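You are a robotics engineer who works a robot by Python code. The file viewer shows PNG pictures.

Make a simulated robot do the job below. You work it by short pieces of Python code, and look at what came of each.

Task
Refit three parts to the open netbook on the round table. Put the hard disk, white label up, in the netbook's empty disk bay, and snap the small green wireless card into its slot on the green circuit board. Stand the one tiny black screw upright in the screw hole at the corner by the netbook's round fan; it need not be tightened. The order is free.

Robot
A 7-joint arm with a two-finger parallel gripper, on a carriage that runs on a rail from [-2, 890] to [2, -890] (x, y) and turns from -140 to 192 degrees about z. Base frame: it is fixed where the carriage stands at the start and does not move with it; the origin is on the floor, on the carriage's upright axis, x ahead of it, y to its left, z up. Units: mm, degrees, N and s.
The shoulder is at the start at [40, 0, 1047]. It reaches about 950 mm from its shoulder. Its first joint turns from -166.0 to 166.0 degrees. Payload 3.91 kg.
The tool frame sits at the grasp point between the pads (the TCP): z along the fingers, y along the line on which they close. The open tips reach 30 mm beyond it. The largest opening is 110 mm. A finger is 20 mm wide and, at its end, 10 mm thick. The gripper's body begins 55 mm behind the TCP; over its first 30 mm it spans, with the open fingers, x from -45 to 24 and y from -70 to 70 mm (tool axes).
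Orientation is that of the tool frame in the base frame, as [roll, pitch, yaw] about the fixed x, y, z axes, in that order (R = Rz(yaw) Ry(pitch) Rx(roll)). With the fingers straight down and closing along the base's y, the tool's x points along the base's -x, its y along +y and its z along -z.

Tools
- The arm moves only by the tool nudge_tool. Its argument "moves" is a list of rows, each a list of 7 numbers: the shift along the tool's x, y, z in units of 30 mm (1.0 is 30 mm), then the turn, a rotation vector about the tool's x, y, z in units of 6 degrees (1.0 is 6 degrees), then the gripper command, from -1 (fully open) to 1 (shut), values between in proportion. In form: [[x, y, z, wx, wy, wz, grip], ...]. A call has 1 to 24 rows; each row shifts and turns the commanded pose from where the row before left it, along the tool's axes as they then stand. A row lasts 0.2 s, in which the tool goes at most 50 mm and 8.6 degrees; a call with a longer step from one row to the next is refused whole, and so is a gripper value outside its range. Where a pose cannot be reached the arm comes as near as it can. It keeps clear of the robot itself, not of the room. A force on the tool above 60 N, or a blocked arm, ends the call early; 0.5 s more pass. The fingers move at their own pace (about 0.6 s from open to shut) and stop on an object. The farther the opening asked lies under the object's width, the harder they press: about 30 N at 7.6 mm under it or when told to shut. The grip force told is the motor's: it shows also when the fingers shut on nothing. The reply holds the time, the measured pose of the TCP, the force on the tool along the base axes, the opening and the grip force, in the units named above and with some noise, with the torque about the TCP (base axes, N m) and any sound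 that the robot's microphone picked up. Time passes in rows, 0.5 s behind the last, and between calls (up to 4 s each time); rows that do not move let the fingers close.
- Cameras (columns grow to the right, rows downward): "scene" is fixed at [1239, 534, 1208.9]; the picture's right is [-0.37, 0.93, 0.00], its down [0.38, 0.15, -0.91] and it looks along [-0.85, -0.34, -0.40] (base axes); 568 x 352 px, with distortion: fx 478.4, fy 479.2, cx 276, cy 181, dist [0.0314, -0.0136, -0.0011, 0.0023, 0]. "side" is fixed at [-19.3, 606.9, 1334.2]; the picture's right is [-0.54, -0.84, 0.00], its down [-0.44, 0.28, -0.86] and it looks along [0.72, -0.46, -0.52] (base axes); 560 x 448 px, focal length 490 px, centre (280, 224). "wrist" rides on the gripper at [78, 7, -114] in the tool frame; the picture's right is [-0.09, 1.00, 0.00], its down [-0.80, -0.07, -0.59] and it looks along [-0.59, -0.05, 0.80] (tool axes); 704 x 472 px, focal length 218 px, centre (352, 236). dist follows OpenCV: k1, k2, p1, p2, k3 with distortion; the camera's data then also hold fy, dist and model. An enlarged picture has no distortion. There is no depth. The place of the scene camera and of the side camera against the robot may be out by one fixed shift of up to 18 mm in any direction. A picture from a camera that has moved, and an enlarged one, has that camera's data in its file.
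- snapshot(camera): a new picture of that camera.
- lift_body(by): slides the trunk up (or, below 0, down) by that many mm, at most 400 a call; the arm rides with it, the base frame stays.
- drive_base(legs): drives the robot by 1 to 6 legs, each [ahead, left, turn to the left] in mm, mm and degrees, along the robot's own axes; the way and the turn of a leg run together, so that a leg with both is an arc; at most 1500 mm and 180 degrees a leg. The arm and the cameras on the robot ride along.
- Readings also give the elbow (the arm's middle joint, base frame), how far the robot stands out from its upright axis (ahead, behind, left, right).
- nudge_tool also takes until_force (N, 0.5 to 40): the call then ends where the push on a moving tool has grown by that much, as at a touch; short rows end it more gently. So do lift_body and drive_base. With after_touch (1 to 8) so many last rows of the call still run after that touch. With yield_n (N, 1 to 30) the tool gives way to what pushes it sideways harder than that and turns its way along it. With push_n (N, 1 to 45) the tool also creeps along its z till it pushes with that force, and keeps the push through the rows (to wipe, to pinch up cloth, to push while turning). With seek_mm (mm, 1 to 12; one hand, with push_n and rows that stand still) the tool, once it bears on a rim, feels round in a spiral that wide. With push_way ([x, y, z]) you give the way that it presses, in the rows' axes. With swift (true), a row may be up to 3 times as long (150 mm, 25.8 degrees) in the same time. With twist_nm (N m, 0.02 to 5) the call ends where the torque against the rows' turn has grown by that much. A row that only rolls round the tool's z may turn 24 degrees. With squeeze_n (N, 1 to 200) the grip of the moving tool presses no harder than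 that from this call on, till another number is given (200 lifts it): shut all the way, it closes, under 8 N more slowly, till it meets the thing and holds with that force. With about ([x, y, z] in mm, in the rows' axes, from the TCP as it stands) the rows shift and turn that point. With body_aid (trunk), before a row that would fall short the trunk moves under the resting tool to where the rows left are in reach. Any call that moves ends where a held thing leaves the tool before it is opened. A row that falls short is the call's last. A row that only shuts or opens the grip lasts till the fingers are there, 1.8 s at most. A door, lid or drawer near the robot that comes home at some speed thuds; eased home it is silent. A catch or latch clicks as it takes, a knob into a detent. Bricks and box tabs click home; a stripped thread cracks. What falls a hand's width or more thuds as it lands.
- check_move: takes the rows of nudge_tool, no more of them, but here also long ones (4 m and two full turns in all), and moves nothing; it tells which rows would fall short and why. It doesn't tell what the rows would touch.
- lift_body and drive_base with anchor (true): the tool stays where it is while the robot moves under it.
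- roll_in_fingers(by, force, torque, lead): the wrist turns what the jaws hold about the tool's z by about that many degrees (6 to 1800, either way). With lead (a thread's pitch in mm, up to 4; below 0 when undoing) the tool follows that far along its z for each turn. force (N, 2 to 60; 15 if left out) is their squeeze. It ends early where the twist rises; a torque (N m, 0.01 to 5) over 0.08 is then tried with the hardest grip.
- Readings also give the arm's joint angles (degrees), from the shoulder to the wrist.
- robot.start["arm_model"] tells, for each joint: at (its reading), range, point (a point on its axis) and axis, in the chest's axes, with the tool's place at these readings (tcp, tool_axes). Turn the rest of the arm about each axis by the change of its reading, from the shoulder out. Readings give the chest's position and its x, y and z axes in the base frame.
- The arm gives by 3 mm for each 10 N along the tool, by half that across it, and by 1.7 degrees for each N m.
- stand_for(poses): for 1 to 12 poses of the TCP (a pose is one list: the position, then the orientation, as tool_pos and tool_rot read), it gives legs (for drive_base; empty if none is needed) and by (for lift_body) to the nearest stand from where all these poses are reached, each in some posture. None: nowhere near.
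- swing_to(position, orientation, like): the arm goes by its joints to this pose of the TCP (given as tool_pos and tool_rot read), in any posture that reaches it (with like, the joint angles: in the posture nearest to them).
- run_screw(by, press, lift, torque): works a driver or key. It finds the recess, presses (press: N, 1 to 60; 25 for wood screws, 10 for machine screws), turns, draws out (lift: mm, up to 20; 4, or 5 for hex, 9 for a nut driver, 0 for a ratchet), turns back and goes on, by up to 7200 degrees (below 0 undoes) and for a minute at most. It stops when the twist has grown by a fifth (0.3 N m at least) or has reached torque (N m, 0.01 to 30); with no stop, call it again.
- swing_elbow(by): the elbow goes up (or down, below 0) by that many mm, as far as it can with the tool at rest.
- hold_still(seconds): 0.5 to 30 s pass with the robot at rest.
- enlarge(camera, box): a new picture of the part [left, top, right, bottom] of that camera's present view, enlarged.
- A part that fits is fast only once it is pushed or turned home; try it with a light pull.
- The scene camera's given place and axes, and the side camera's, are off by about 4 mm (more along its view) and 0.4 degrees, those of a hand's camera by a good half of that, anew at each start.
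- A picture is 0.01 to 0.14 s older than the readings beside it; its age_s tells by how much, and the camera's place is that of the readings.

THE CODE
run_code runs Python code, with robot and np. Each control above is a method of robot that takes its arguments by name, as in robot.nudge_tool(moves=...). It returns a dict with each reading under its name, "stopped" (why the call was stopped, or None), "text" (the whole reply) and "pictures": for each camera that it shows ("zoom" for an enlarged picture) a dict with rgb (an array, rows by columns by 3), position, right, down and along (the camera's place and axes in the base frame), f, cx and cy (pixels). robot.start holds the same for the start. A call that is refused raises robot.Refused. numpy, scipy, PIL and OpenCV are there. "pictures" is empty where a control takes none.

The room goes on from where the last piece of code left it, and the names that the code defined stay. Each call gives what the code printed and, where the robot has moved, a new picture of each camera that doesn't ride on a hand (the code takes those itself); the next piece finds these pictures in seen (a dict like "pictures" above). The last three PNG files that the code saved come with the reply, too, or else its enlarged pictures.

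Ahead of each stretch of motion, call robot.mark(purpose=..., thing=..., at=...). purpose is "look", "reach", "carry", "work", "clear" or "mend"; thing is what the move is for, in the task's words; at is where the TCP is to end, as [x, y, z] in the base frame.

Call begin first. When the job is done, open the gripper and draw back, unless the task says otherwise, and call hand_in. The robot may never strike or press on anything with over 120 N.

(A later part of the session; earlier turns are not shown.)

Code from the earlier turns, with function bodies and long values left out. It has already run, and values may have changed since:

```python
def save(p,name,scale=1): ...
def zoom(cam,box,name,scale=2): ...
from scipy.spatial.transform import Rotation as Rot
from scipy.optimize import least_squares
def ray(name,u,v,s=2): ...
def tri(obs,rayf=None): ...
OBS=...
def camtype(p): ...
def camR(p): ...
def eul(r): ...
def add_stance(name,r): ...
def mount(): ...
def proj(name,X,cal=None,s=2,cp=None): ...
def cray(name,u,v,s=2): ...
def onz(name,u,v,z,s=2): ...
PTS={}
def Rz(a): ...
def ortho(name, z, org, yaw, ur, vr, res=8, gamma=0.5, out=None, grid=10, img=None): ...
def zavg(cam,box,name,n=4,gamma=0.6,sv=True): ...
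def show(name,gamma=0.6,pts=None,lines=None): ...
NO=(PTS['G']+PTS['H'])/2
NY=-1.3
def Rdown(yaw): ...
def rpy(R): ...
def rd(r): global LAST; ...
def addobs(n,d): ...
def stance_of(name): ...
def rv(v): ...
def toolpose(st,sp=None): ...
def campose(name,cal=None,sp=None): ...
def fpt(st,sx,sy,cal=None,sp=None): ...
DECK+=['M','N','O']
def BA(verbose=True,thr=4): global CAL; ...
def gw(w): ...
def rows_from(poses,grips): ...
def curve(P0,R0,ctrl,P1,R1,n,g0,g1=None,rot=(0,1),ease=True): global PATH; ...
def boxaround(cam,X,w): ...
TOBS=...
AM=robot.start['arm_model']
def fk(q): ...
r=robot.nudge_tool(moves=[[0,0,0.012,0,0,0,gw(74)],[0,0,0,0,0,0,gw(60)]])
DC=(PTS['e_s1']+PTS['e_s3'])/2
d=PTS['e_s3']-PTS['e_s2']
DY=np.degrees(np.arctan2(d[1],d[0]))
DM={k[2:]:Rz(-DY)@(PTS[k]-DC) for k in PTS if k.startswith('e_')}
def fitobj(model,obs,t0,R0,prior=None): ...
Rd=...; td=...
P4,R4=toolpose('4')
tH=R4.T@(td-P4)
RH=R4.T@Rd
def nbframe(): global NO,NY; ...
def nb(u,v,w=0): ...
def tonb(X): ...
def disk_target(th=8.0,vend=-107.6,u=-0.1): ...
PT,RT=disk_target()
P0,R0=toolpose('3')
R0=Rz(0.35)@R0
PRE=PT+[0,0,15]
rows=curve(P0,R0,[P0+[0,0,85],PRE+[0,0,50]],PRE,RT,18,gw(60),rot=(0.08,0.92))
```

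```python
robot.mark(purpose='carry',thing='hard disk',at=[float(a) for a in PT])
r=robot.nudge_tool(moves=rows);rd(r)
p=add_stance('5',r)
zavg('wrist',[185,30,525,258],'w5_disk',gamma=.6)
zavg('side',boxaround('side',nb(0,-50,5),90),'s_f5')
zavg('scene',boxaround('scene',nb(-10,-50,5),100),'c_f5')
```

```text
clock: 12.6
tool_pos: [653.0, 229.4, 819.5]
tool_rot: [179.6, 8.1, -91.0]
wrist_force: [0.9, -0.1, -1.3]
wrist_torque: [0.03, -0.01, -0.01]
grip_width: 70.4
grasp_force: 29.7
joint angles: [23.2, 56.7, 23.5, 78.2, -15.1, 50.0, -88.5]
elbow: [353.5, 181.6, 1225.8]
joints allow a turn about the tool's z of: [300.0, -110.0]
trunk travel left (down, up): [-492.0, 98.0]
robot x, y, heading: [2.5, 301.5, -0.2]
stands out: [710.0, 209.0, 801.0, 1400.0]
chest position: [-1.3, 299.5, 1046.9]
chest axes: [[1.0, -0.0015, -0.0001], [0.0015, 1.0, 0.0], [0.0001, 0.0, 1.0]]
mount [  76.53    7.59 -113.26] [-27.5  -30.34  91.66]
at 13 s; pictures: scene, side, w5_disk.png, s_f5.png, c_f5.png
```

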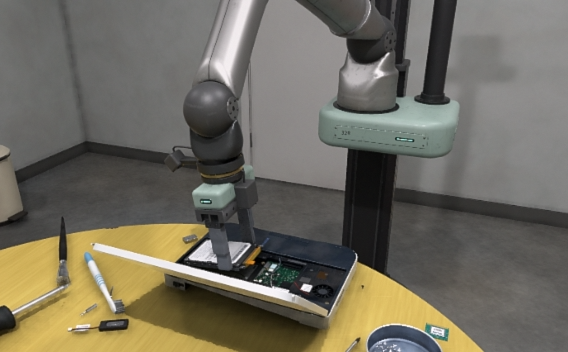

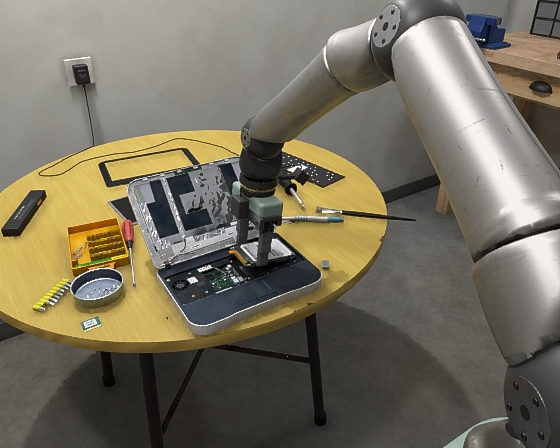

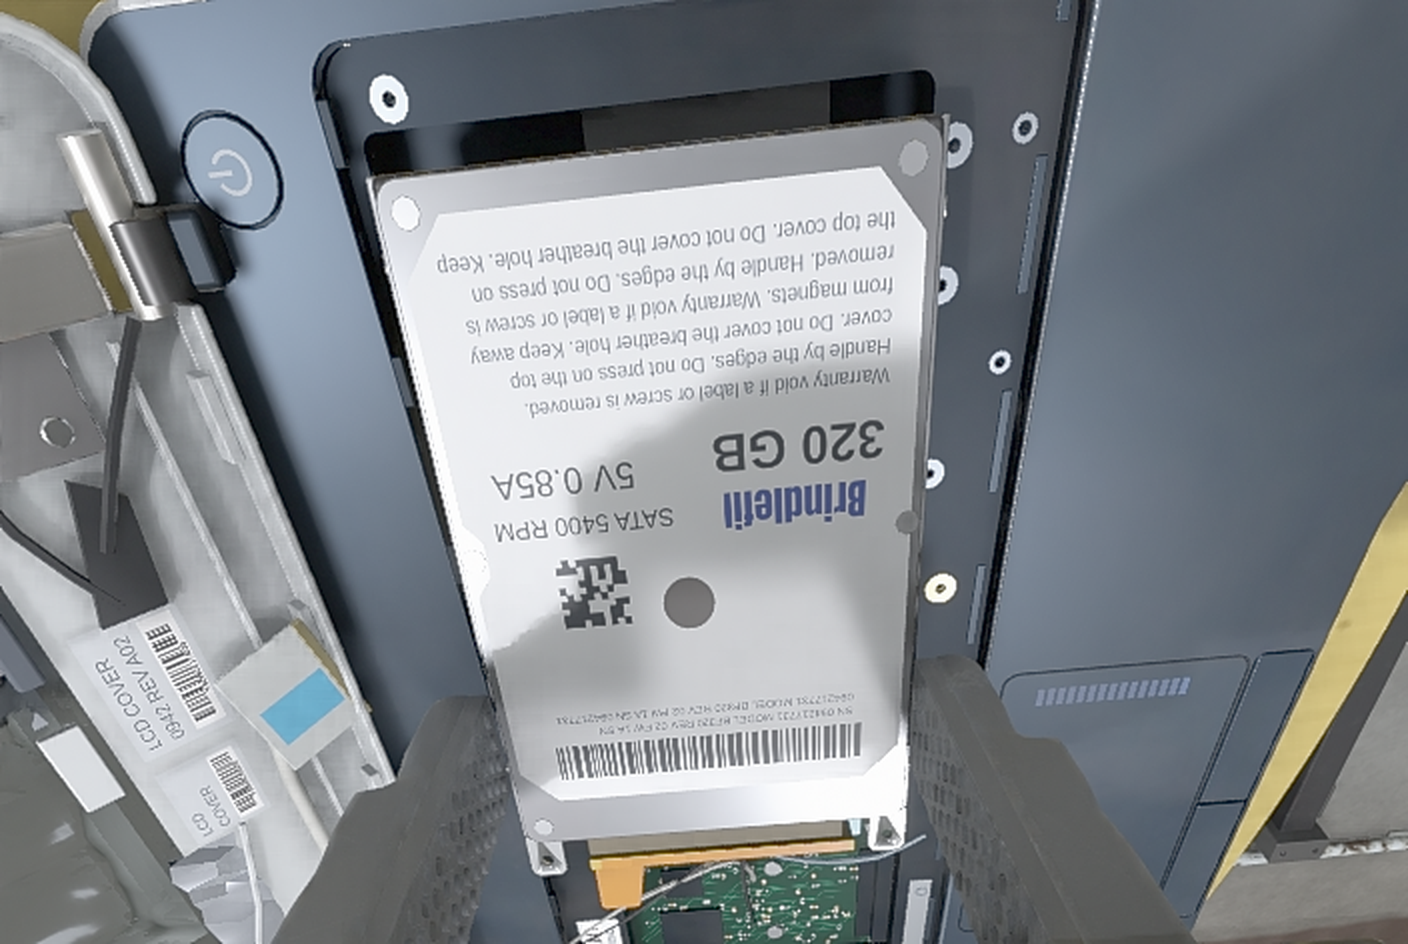

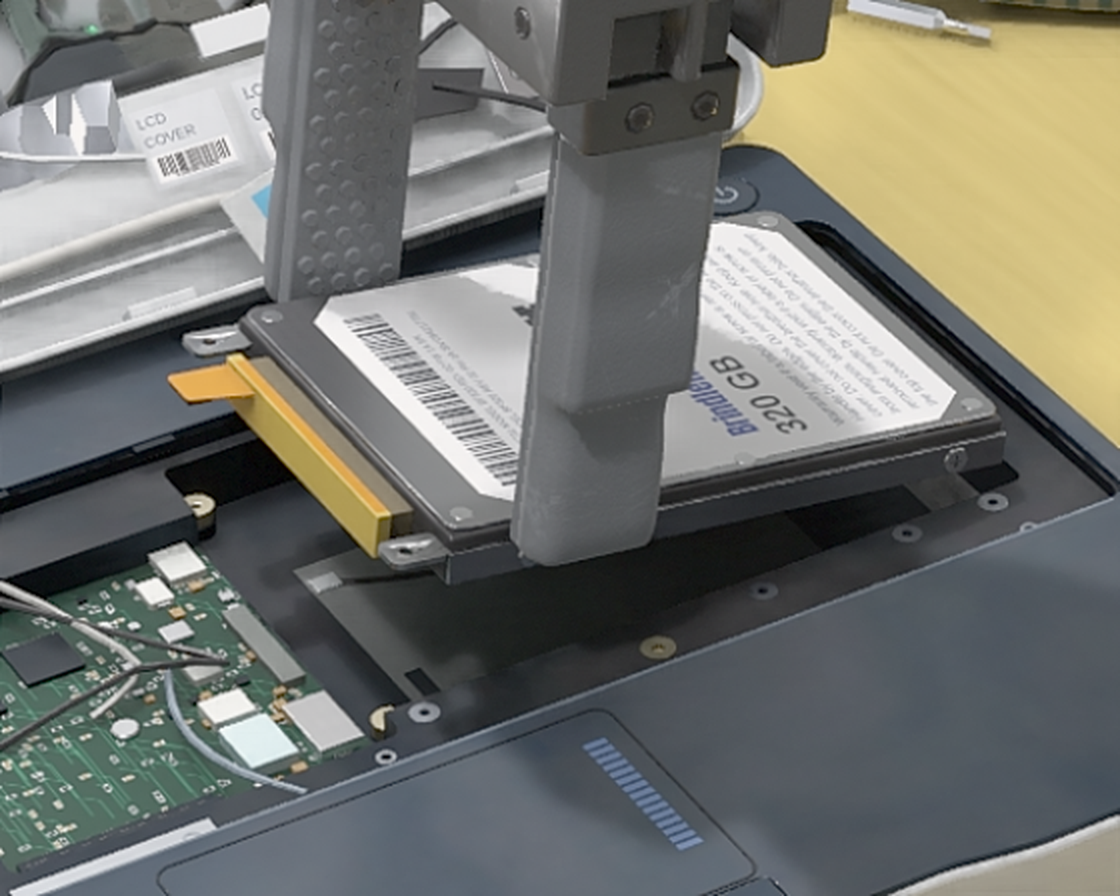

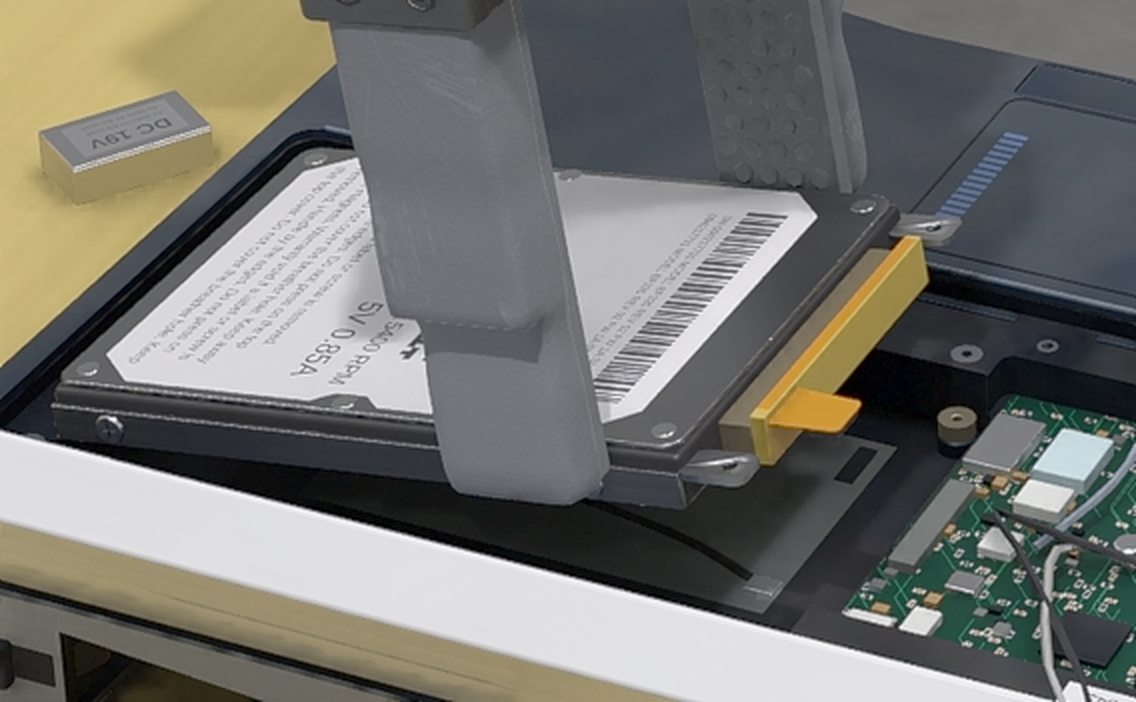

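```python
addobs('w5_disk',dict(M=(389,99),N=(1025,128),O=(999.5,361.5),A=(940,588),D=(955,144.5),g_dot=(689,602.5),g_s2=(405.5,213),g_s1=(913,157),g_s3=(544,826),g_e2=(548,859),g_e1=(886,834),g_m2=(907,522)))
addobs('s_f5',dict(g_s3=(271,317),g_s2=(767,219),g_s1=(971,404),g_e2=(209,341),g_e1=(405,550),g_m2=(744,460),A=(658,647),E=(424,712)))
addobs('c_f5',dict(g_s3=(664,431),g_s2=(87,369),g_s1=(315,158),g_e2=(729,466),g_e1=(935,228),g_m2=(570,176),G=(957,417),E=(966,354)))
BA(verbose=False,thr=3.5);nbframe()
obs={}
for k in OBS:
    if k.startswith('g_'):
        print(k,tonb(PTS[k]))
        for n,u,v in OBS[k]: obs.setdefault(n,{})[k[2:]]=(u,v)
P5,R5=toolpose('5');td,Rd=fitobj(DM,obs,P5+R5@tH,R5@RH)
tH=R5.T@(td-P5);RH=R5.T@Rd;print(tH,rpy(RH),rpy(Rz(-NY)@Rd))
for c in [[-50,35.5],[-50,-35.5],[50,35.5],[50,-35.5]]: print(tonb(td+Rd@(c+[-9.35])))
for uv in [(365,150),(935,90),(600,108),(380,132),(915,70)]: print('bay edge',tonb(onz('w5_disk',*uv,NO[2])))
PT,RT=disk_target();print(PT-P5,Rot.from_matrix(RT@R5.T).as_rotvec(degrees=True))
ortho('s_bay',NO[2],NO,NY,(-45,50),(-125,15),out='o1.png')
```

```text
st 0 [ 440.03 -145.16 1040.43] [-0.67  0.64 -0.27 -0.03  0.02  0.06] [0.37 0.37 0.34]
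st 1 [ 439.41  153.17 1040.44] [ 0.91 -0.73 -0.76 -0.01  0.06  0.07] [0.34 0.3  0.33]
st 2 [678.13  33.41 803.84] [-0.27  0.41  0.24  0.11 -0.02  0.07] [0.29 0.28 0.3 ]
st 3 [685.16  62.3  785.37] [ 0.56 -0.7  -0.53 -0.05 -0.09 -0.03] [0.3  0.28 0.32]
st 4 [684.89  62.88 786.53] [ 0.29  0.08  0.13 -0.01  0.01 -0.  ] [0.51 0.52 0.51]
st 5 [652.65 230.35 819.46] [-0.35  0.95 -0.04  0.03 -0.03 -0.13] [0.31 0.32 0.32]
cost 68.93090150735179 n 224
[-1.04  1.    1.23  0.03 -0.24  0.05  0.14  0.46 -4.54 -0.19  0.14  0.29 -2.19 -0.25  4.79  0.05 -0.02  0.21 -9.67 -1.91 -5.83  9.62  0.97 29.96 -0.16  0.02
  0.25 -0.06 -0.04  0.09]
('k3', 'w_card', array([-3.69, -0.87]))
((1, 1), 's_f2', array([-0.69, -3.72]))
NO [653.7  263.51 768.39] NY -1.2382389967175194 scale 1.0033123280923884
Traceback (most recent call last):
  File "code25", line 9, in <module>
    print(k,tonb(PTS[k]))
                 ~~~^^^
KeyError: 'g_dot'
at 13 s; pictures: none, as the robot has not moved
```

```python
obs={}
for k in OBS:
    if k.startswith('g_'):
        if k in PTS: print(k,tonb(PTS[k]))
        for n,u,v in OBS[k]: obs.setdefault(n,{})[k[2:]]=(u,v)
P5,R5=toolpose('5');td,Rd=fitobj(DM,obs,P5+R5@tH,R5@RH)
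tH=R5.T@(td-P5);RH=R5.T@Rd;print(tH,rpy(RH),rpy(Rz(-NY)@Rd))
for c in [[-50,35.5],[-50,-35.5],[50,35.5],[50,-35.5]]: print(tonb(td+Rd@(c+[-9.35])))
for uv in [(365,150),(935,90),(600,108),(380,132),(915,70)]: print('bay edge',tonb(onz('w5_disk',*uv,NO[2])))
PT,RT=disk_target();print(PT-P5,Rot.from_matrix(RT@R5.T).as_rotvec(degrees=True))
print('finger low corners',tonb(PT+RT@[10,-45,30]),tonb(PT+RT@[10,45,30]))
_=ortho('s_bay',NO[2],NO,NY,(-45,50),(-125,15),out='o1.png')
```

```text
g_s2 [  30.22 -104.98   13.92]
g_s1 [ -31.94 -104.98   13.75]
g_s3 [ 30.03 -13.91  26.96]
g_e2 [31.53 -3.62 25.11]
g_e1 [-33.37  -3.46  25.06]
g_m2 [-33.51 -62.31  19.77]
fit rms 0.7762237682155357
[30.34  0.44 26.66] [179.4879980465714, 0.019773092921995937, -179.8926024951319] [-0.12897085826367657, -8.151207465489728, 89.99992410365199]
[ -36.38 -107.6     3.97]
[  34.62 -107.62    4.13]
[-36.38  -8.61  18.15]
[34.62 -8.63 18.3 ]
bay edge [  36.84 -110.16    0.  ]
bay edge [ -36.94 -109.75    0.  ]
bay edge [   5.68 -111.7     0.  ]
bay edge [  34.3  -111.79    0.  ]
bay edge [ -34.23 -111.92    0.  ]
[  0.86   0.11 -14.64] [-0.15  0.13  0.02]
finger low corners [ 45.27 -38.64   4.94] [-44.72 -38.92   5.71]
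at 13 s; pictures: o1.png
```

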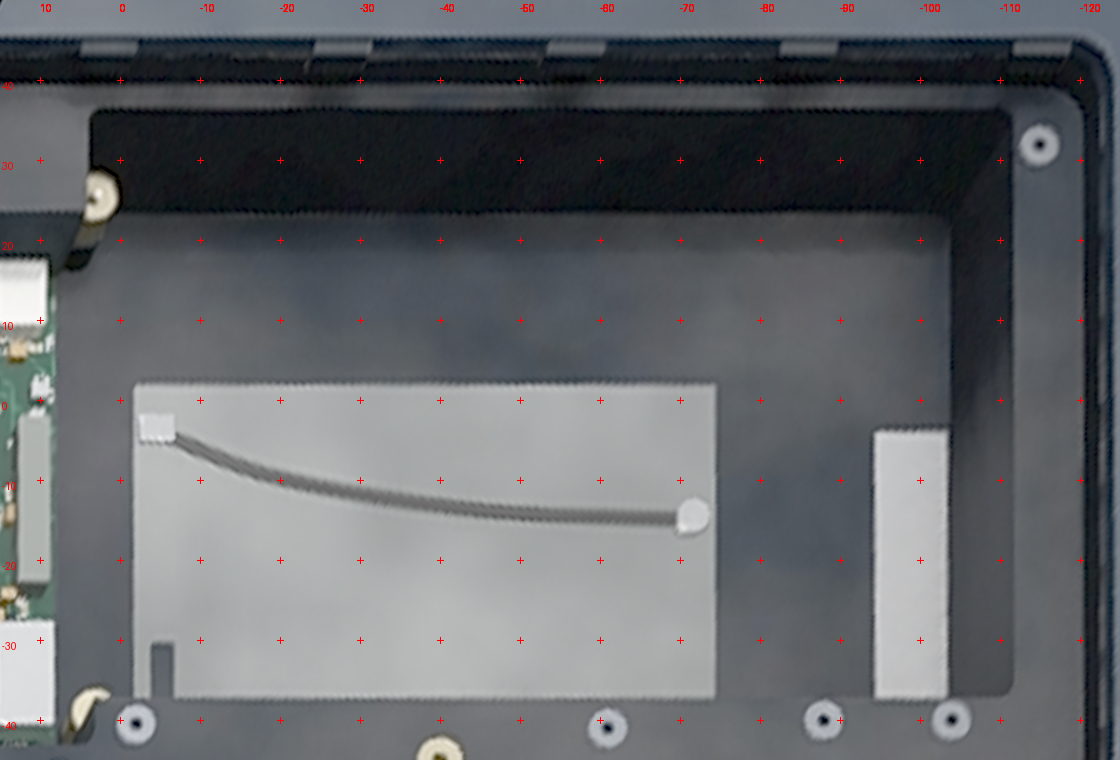

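```python
def rel(R,steps,g):
    return [[float(a) for a in np.r_[R.T@np.array(s,float)/30,0,0,0,g]] for s in steps]
rows=rel(R5,[[0.9,0.4,-2],[0,0,-3],[0,0,-3],[0,0,-2.5],[0,0,-2],[0,0,-1],[0,0,-.8],[0,0,-.6],[0,0,-.5],[0,0,-.4]],gw(60))
r=robot.nudge_tool(moves=rows,until_force=3);rd(r)
p=add_stance('6',r)
zavg('wrist',[185,30,525,258],'w6_disk',gamma=.6)
zavg('side',boxaround('side',nb(0,-50,5),90),'s_f6')
zavg('scene',boxaround('scene',nb(-10,-50,5),100),'c_f6')
```

```text
clock: 14.8
tool_pos: [654.1, 231.0, 804.8]
tool_rot: [179.6, 8.0, -91.2]
wrist_force: [-0.1, -0.2, 1.6]
wrist_torque: [-0.14, 0.11, -0.02]
grip_width: 70.4
grasp_force: 30.0
joint angles: [22.7, 58.3, 23.0, 77.6, -15.5, 49.0, -88.3]
elbow: [358.8, 181.9, 1216.1]
joints allow a turn about the tool's z of: [300.0, -100.0]
trunk travel left (down, up): [-492.0, 98.0]
robot x, y, heading: [2.5, 301.5, -0.2]
stands out: [711.0, 209.0, 801.0, 1400.0]
chest position: [-1.5, 299.5, 1047.0]
chest axes: [[1.0, -0.0015, 0.0001], [0.0015, 1.0, 0.0], [-0.0001, 0.0, 1.0]]
mount [  77.21    7.76 -112.09] [-27.54 -30.15  91.49]
at 15 s; pictures: scene, side, w6_disk.png, s_f6.png, c_f6.png
```

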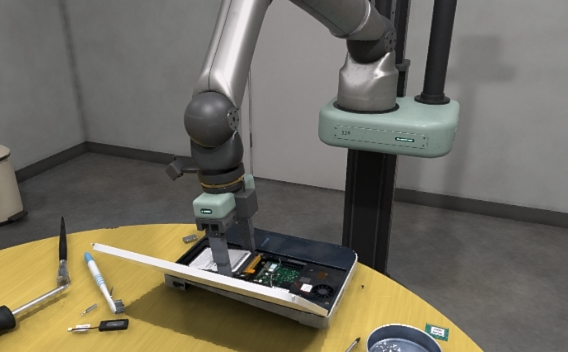

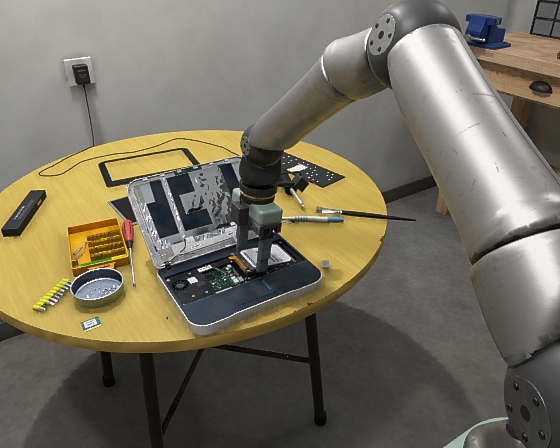

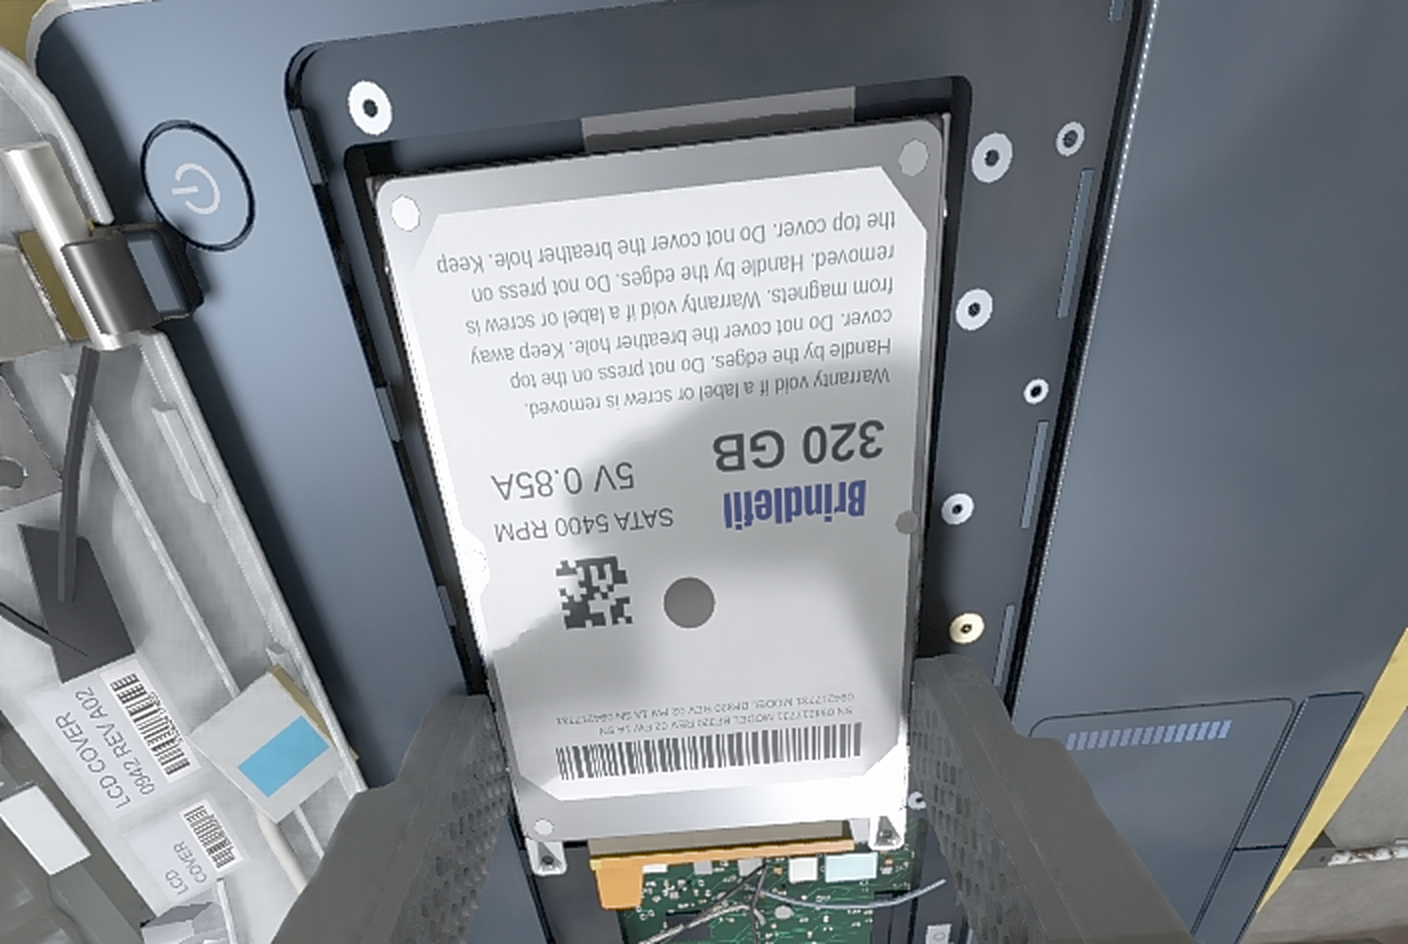

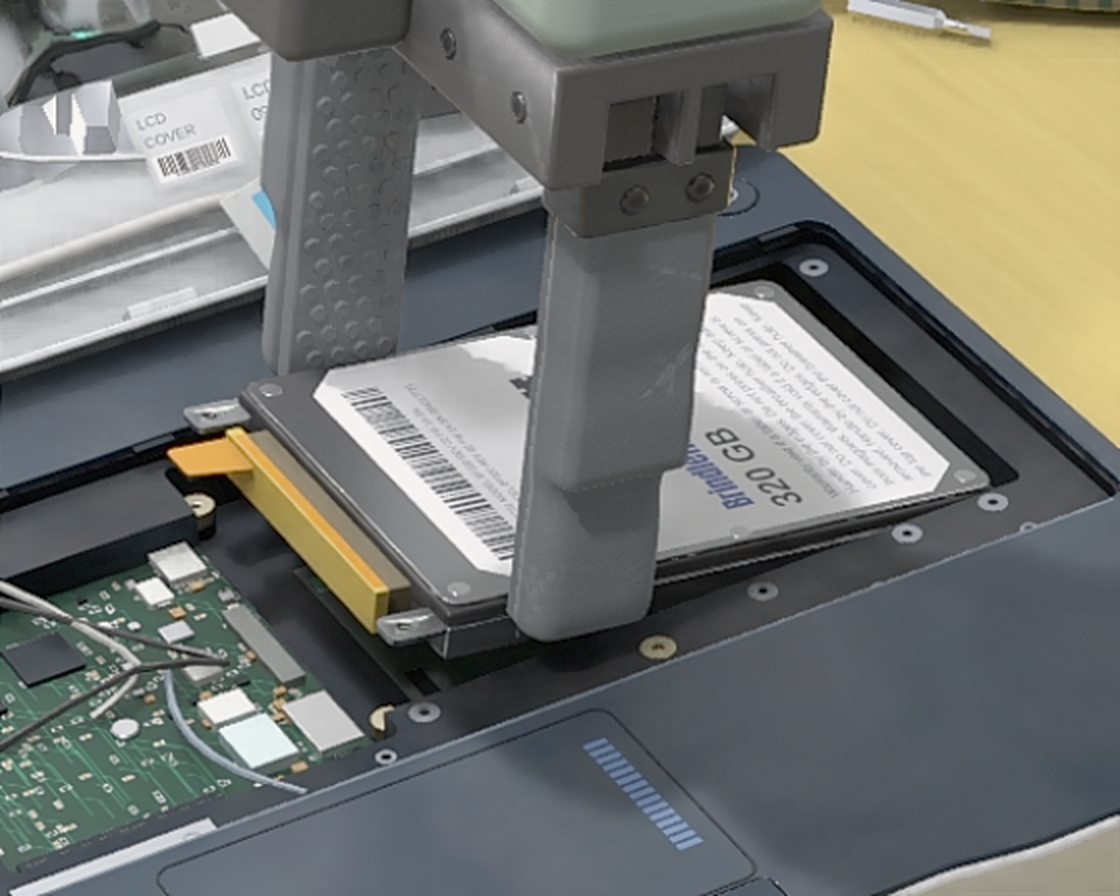

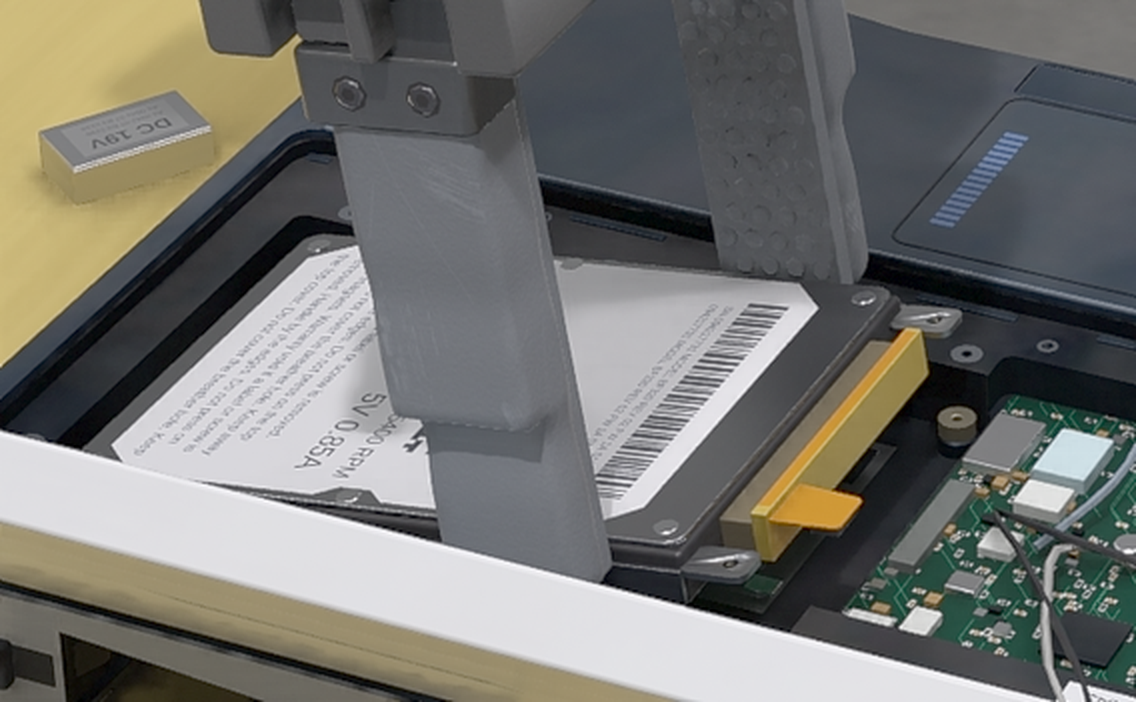

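```python
addobs('w6_disk',dict(M=(370,107.5),N=(1070,138),O=(1036,391),A=(966,628.5),D=(992,157.5),C=(974,310),B=(957,509)))
obs={'s_f6':dict(s3=(270,390),s2=(763,291),s1=(965,477),e2=(209,414),e1=(404,625),m2=(739,533)),'c_f6':dict(s3=(666,527),s1=(319,246),e2=(731,564),e1=(936,320),m2=(573,264))}
td,Rd=fitobj(DM,obs,td,Rd)
cs=np.array([tonb(td+Rd@(c+[-9.35])) for c in [[-50,35.5],[-50,-35.5],[50,35.5],[50,-35.5]]]);print(cs)
if np.abs(cs[:,0]).max()<36.4 and cs[0,1]<-106.3:
    robot.mark(purpose='clear',thing='hard disk',at=[654,231,805])
    r=robot.nudge_tool(moves=[[0,0,0,0,0,0,gw(68.5)],[0,0,0,0,0,0,gw(72)],[0,0,0,0,0,0,gw(76)]]);rd(r)
    p=add_stance('7',r)
    zavg('wrist',[185,30,525,258],'w7_disk',gamma=.6)
    zavg('side',boxaround('side',nb(0,-50,5),90),'s_f7')
    zavg('scene',boxaround('scene',nb(-10,-50,5),100),'c_f7')
```

```text
fit rms 0.843036784570439
[[ -35.38 -107.21  -10.57]
 [  35.62 -107.31  -10.47]
 [ -35.27   -8.23    3.67]
 [  35.73   -8.33    3.77]]
clock: 15.8
tool_pos: [654.2, 230.8, 804.4]
tool_rot: [179.6, 7.9, -91.3]
wrist_force: [0.1, 0.2, 2.0]
mean force: [-0.08, 0.16, 1.5]
wrist_torque: [-0.05, -0.06, 0.03]
grip_width: 76.2
grasp_force: 0.1
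joint angles: [22.8, 58.3, 23.0, 77.6, -15.5, 48.8, -88.4]
elbow: [360.8, 181.4, 1215.1]
joints allow a turn about the tool's z of: [300.0, -100.0]
trunk travel left (down, up): [-492.0, 98.0]
robot x, y, heading: [2.5, 301.5, -0.2]
stands out: [711.0, 209.0, 801.0, 1400.0]
chest position: [-1.5, 299.5, 1046.9]
chest axes: [[1.0, -0.0015, 0.0001], [0.0015, 1.0, 0.0], [-0.0001, 0.0, 1.0]]
mount [  77.52    7.79 -111.97] [-27.6  -30.3   91.31]
at 16 s; pictures: scene, side, w7_disk.png, s_f7.png, c_f7.png
```

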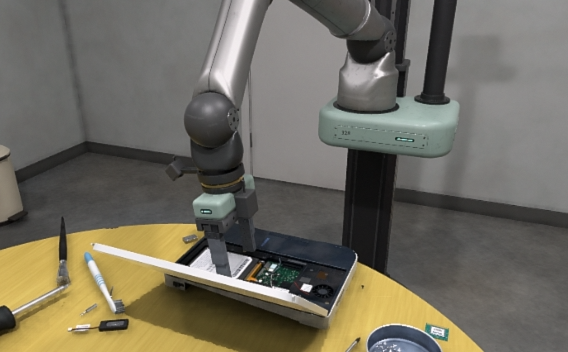

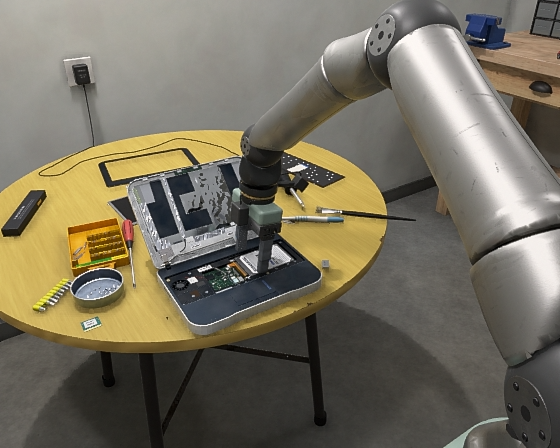

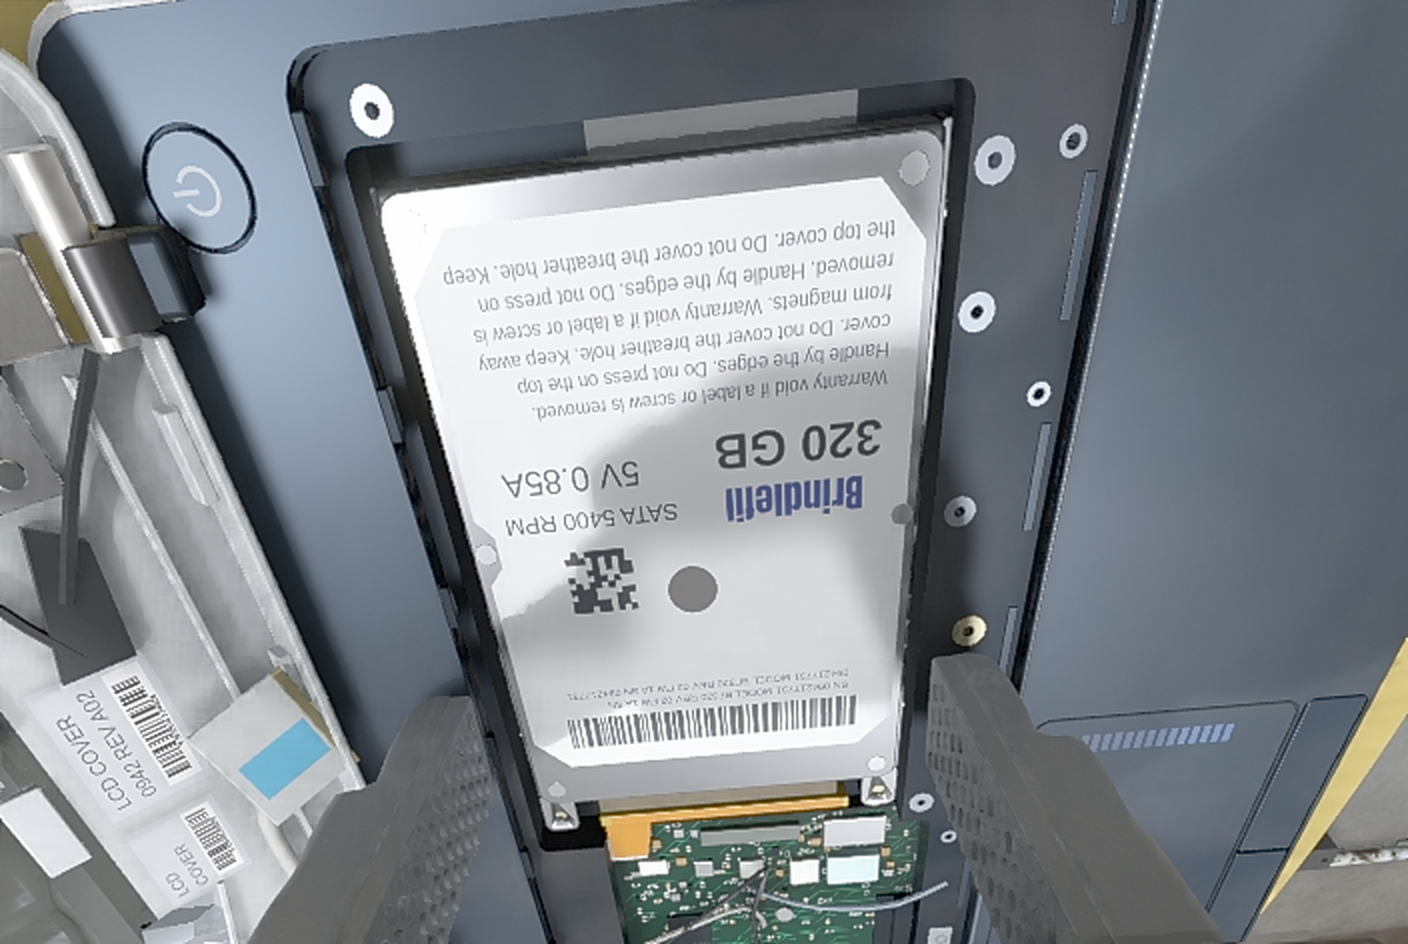

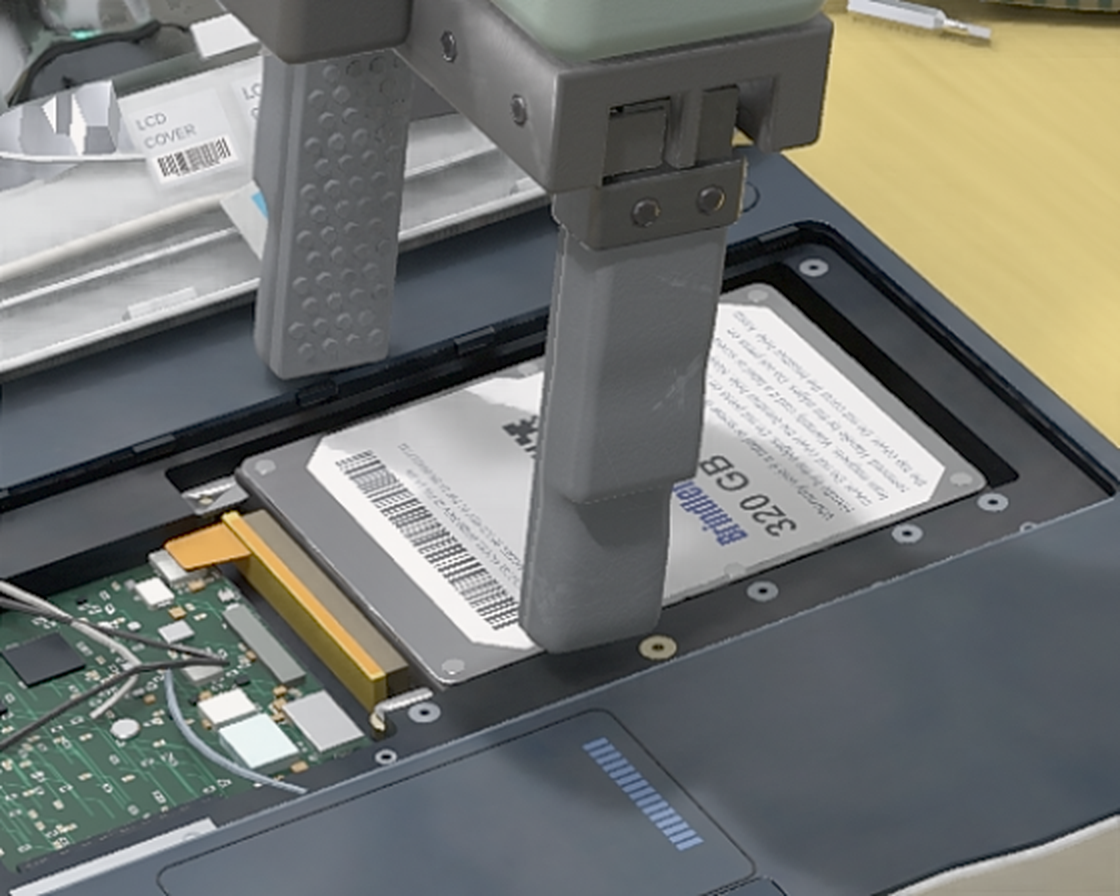

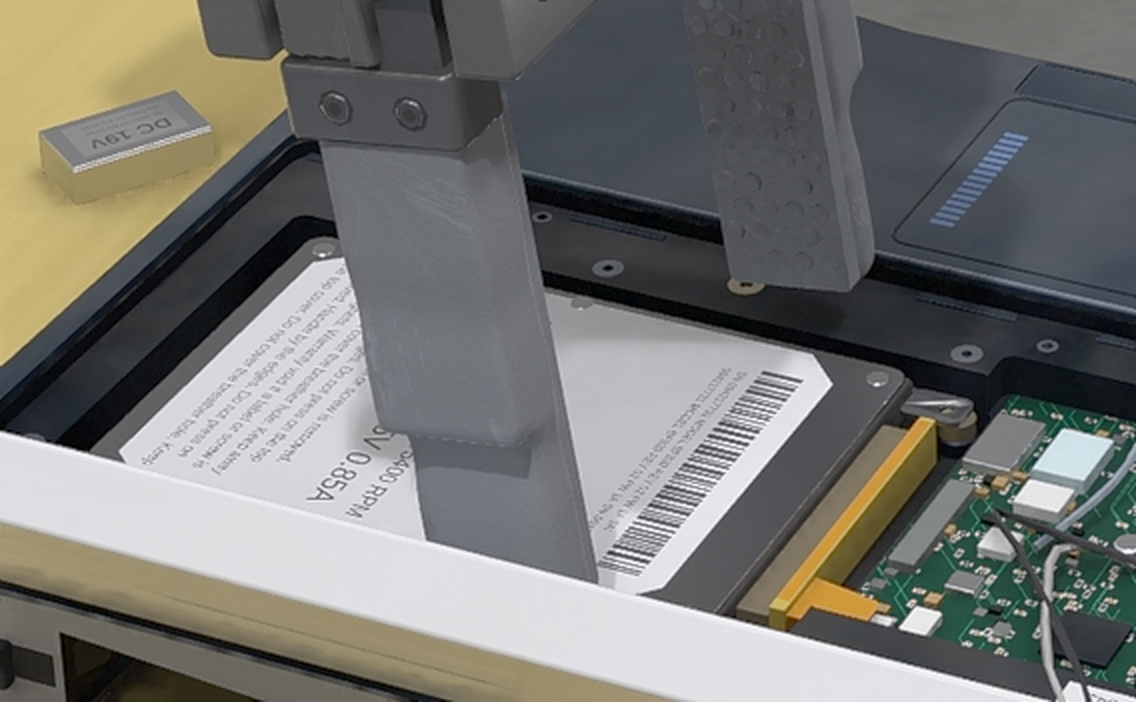

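```python
addobs('w7_disk',dict(M=(372,110.5),N=(1073,140.5),O=(1039,393.5),A=(968.5,631),D=(995,160),C=(977,312),B=(960,511.5),post2=(785,915)))
TOBS+=[('c_f7','7',(-1,1),850,292),('c_f7','7',(1,1),730,279),('s_f7','7',(-1,-1),282,380),('s_f7','7',(1,-1),387,359)]
BA(verbose=False,thr=3.5);nbframe()
obs={'s_f7':dict(s3=(265,467),s2=(757,295),s1=(959,480),m2=(732,570)),'c_f7':dict(s1=(324,250),e1=(949,404),m2=(582,303)),'w7_disk':dict(dot=(693,589),s1=(914,167),s3=(557,790),m2=(902,514))}
td,Rd=fitobj(DM,obs,td,Rd)
print(np.array([tonb(td+Rd@(c+[-9.35])) for c in [[-50,35.5],[-50,-35.5],[50,35.5],[50,-35.5]]]),tonb(td+Rd@DM['e1']))
P7,R7=toolpose('7');print('finger on rim',tonb(P7+R7@[10,-40,30]),tonb(P7+R7@[10,-47,30]))
for k in ['post1','post2','hole','screw']: print(k,tonb(PTS[k]))
for k in ['k1','k2','k3','k4','sh1','sh2','sh3','sh4','screw','screw_b']: print(k,PTS[k])
zavg('wrist',[310,215,427,293],'w7_brd',gamma=.5)
_=ortho('c_slot',NO[2]-5.4,NO,NY,(-50,-5),(15,75),res=18,out='o1.png',grid=5)
zavg('scene',[405,310,470,350],'c_card2',gamma=1)
```

```text
st 0 [ 439.87 -145.19 1040.47] [-0.83  0.61 -0.23 -0.03  0.04  0.05] [0.36 0.36 0.33]
st 1 [ 439.19  153.32 1040.51] [ 0.69 -0.58 -0.69 -0.01  0.07  0.07] [0.31 0.26 0.31]
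st 2 [678.13  33.57 803.73] [-0.27  0.57  0.13  0.12 -0.01  0.07] [0.25 0.25 0.26]
st 3 [685.15  62.47 785.27] [ 0.55 -0.53 -0.63 -0.04 -0.08 -0.03] [0.26 0.25 0.28]
st 4 [684.83  62.86 786.6 ] [ 0.23  0.06  0.2  -0.    0.02 -0.01] [0.51 0.51 0.51]
st 5 [652.63 230.54 819.44] [-0.37  1.14 -0.06  0.03 -0.02 -0.14] [0.25 0.25 0.28]
st 6 [653.76 230.94 804.46] [-0.34 -0.06 -0.34 -0.02 -0.01 -0.  ] [0.25 0.25 0.3 ]
st 7 [654.05 230.68 804.05] [-0.15 -0.12 -0.35  0.07 -0.07  0.04] [0.25 0.25 0.27]
cost 78.08975612674257 n 243
[-1.08  1.19  0.49  0.03 -0.23  0.04  0.36  0.53 -5.23 -0.19  0.13  0.29 -2.24 -0.26  4.77  0.03 -0.    0.2  -9.79 -1.67 -5.73  9.63  0.96 29.94 -0.27  0.06
  0.41 -0.07 -0.05  0.08]
('k3', 'w_card', array([-3.76, -0.85]))
((1, -1), 's_f0', array([-3.49,  0.74]))
((1, 1), 's_f2', array([-0.39, -3.93]))
NO [653.68 263.85 768.24] NY -1.2328121733605746 scale 1.0041788808697678
fit rms 1.243082521583091
[[ -35.27 -107.91  -10.48]
 [  35.73 -107.41  -10.73]
 [ -35.98   -7.91  -10.33]
 [  35.01   -7.41  -10.58]] [-33.02  -1.84  -4.35]
finger on rim [ 40.91 -38.88   4.48] [ 47.91 -38.87   4.44]
post1 [-13.45  59.06  -5.42]
post2 [-13.51  34.99  -5.49]
hole [ 32.97 129.04   0.1 ]
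screw [-46.71 162.32 -13.86]
k1 [656.06 556.14 750.71]
k2 [656.18 526.19 750.51]
k3 [682.86 556.29 750.79]
k4 [682.8  526.37 750.76]
sh1 [678.31 552.01 752.35]
sh2 [678.19 532.46 752.18]
sh3 [662.71 532.4  752.11]
sh4 [662.63 552.11 752.2 ]
screw [610.47 427.13 754.38]
screw_b [610.64 427.23 749.73]
at 16 s; pictures: w7_brd.png, o1.png, c_card2.png
```

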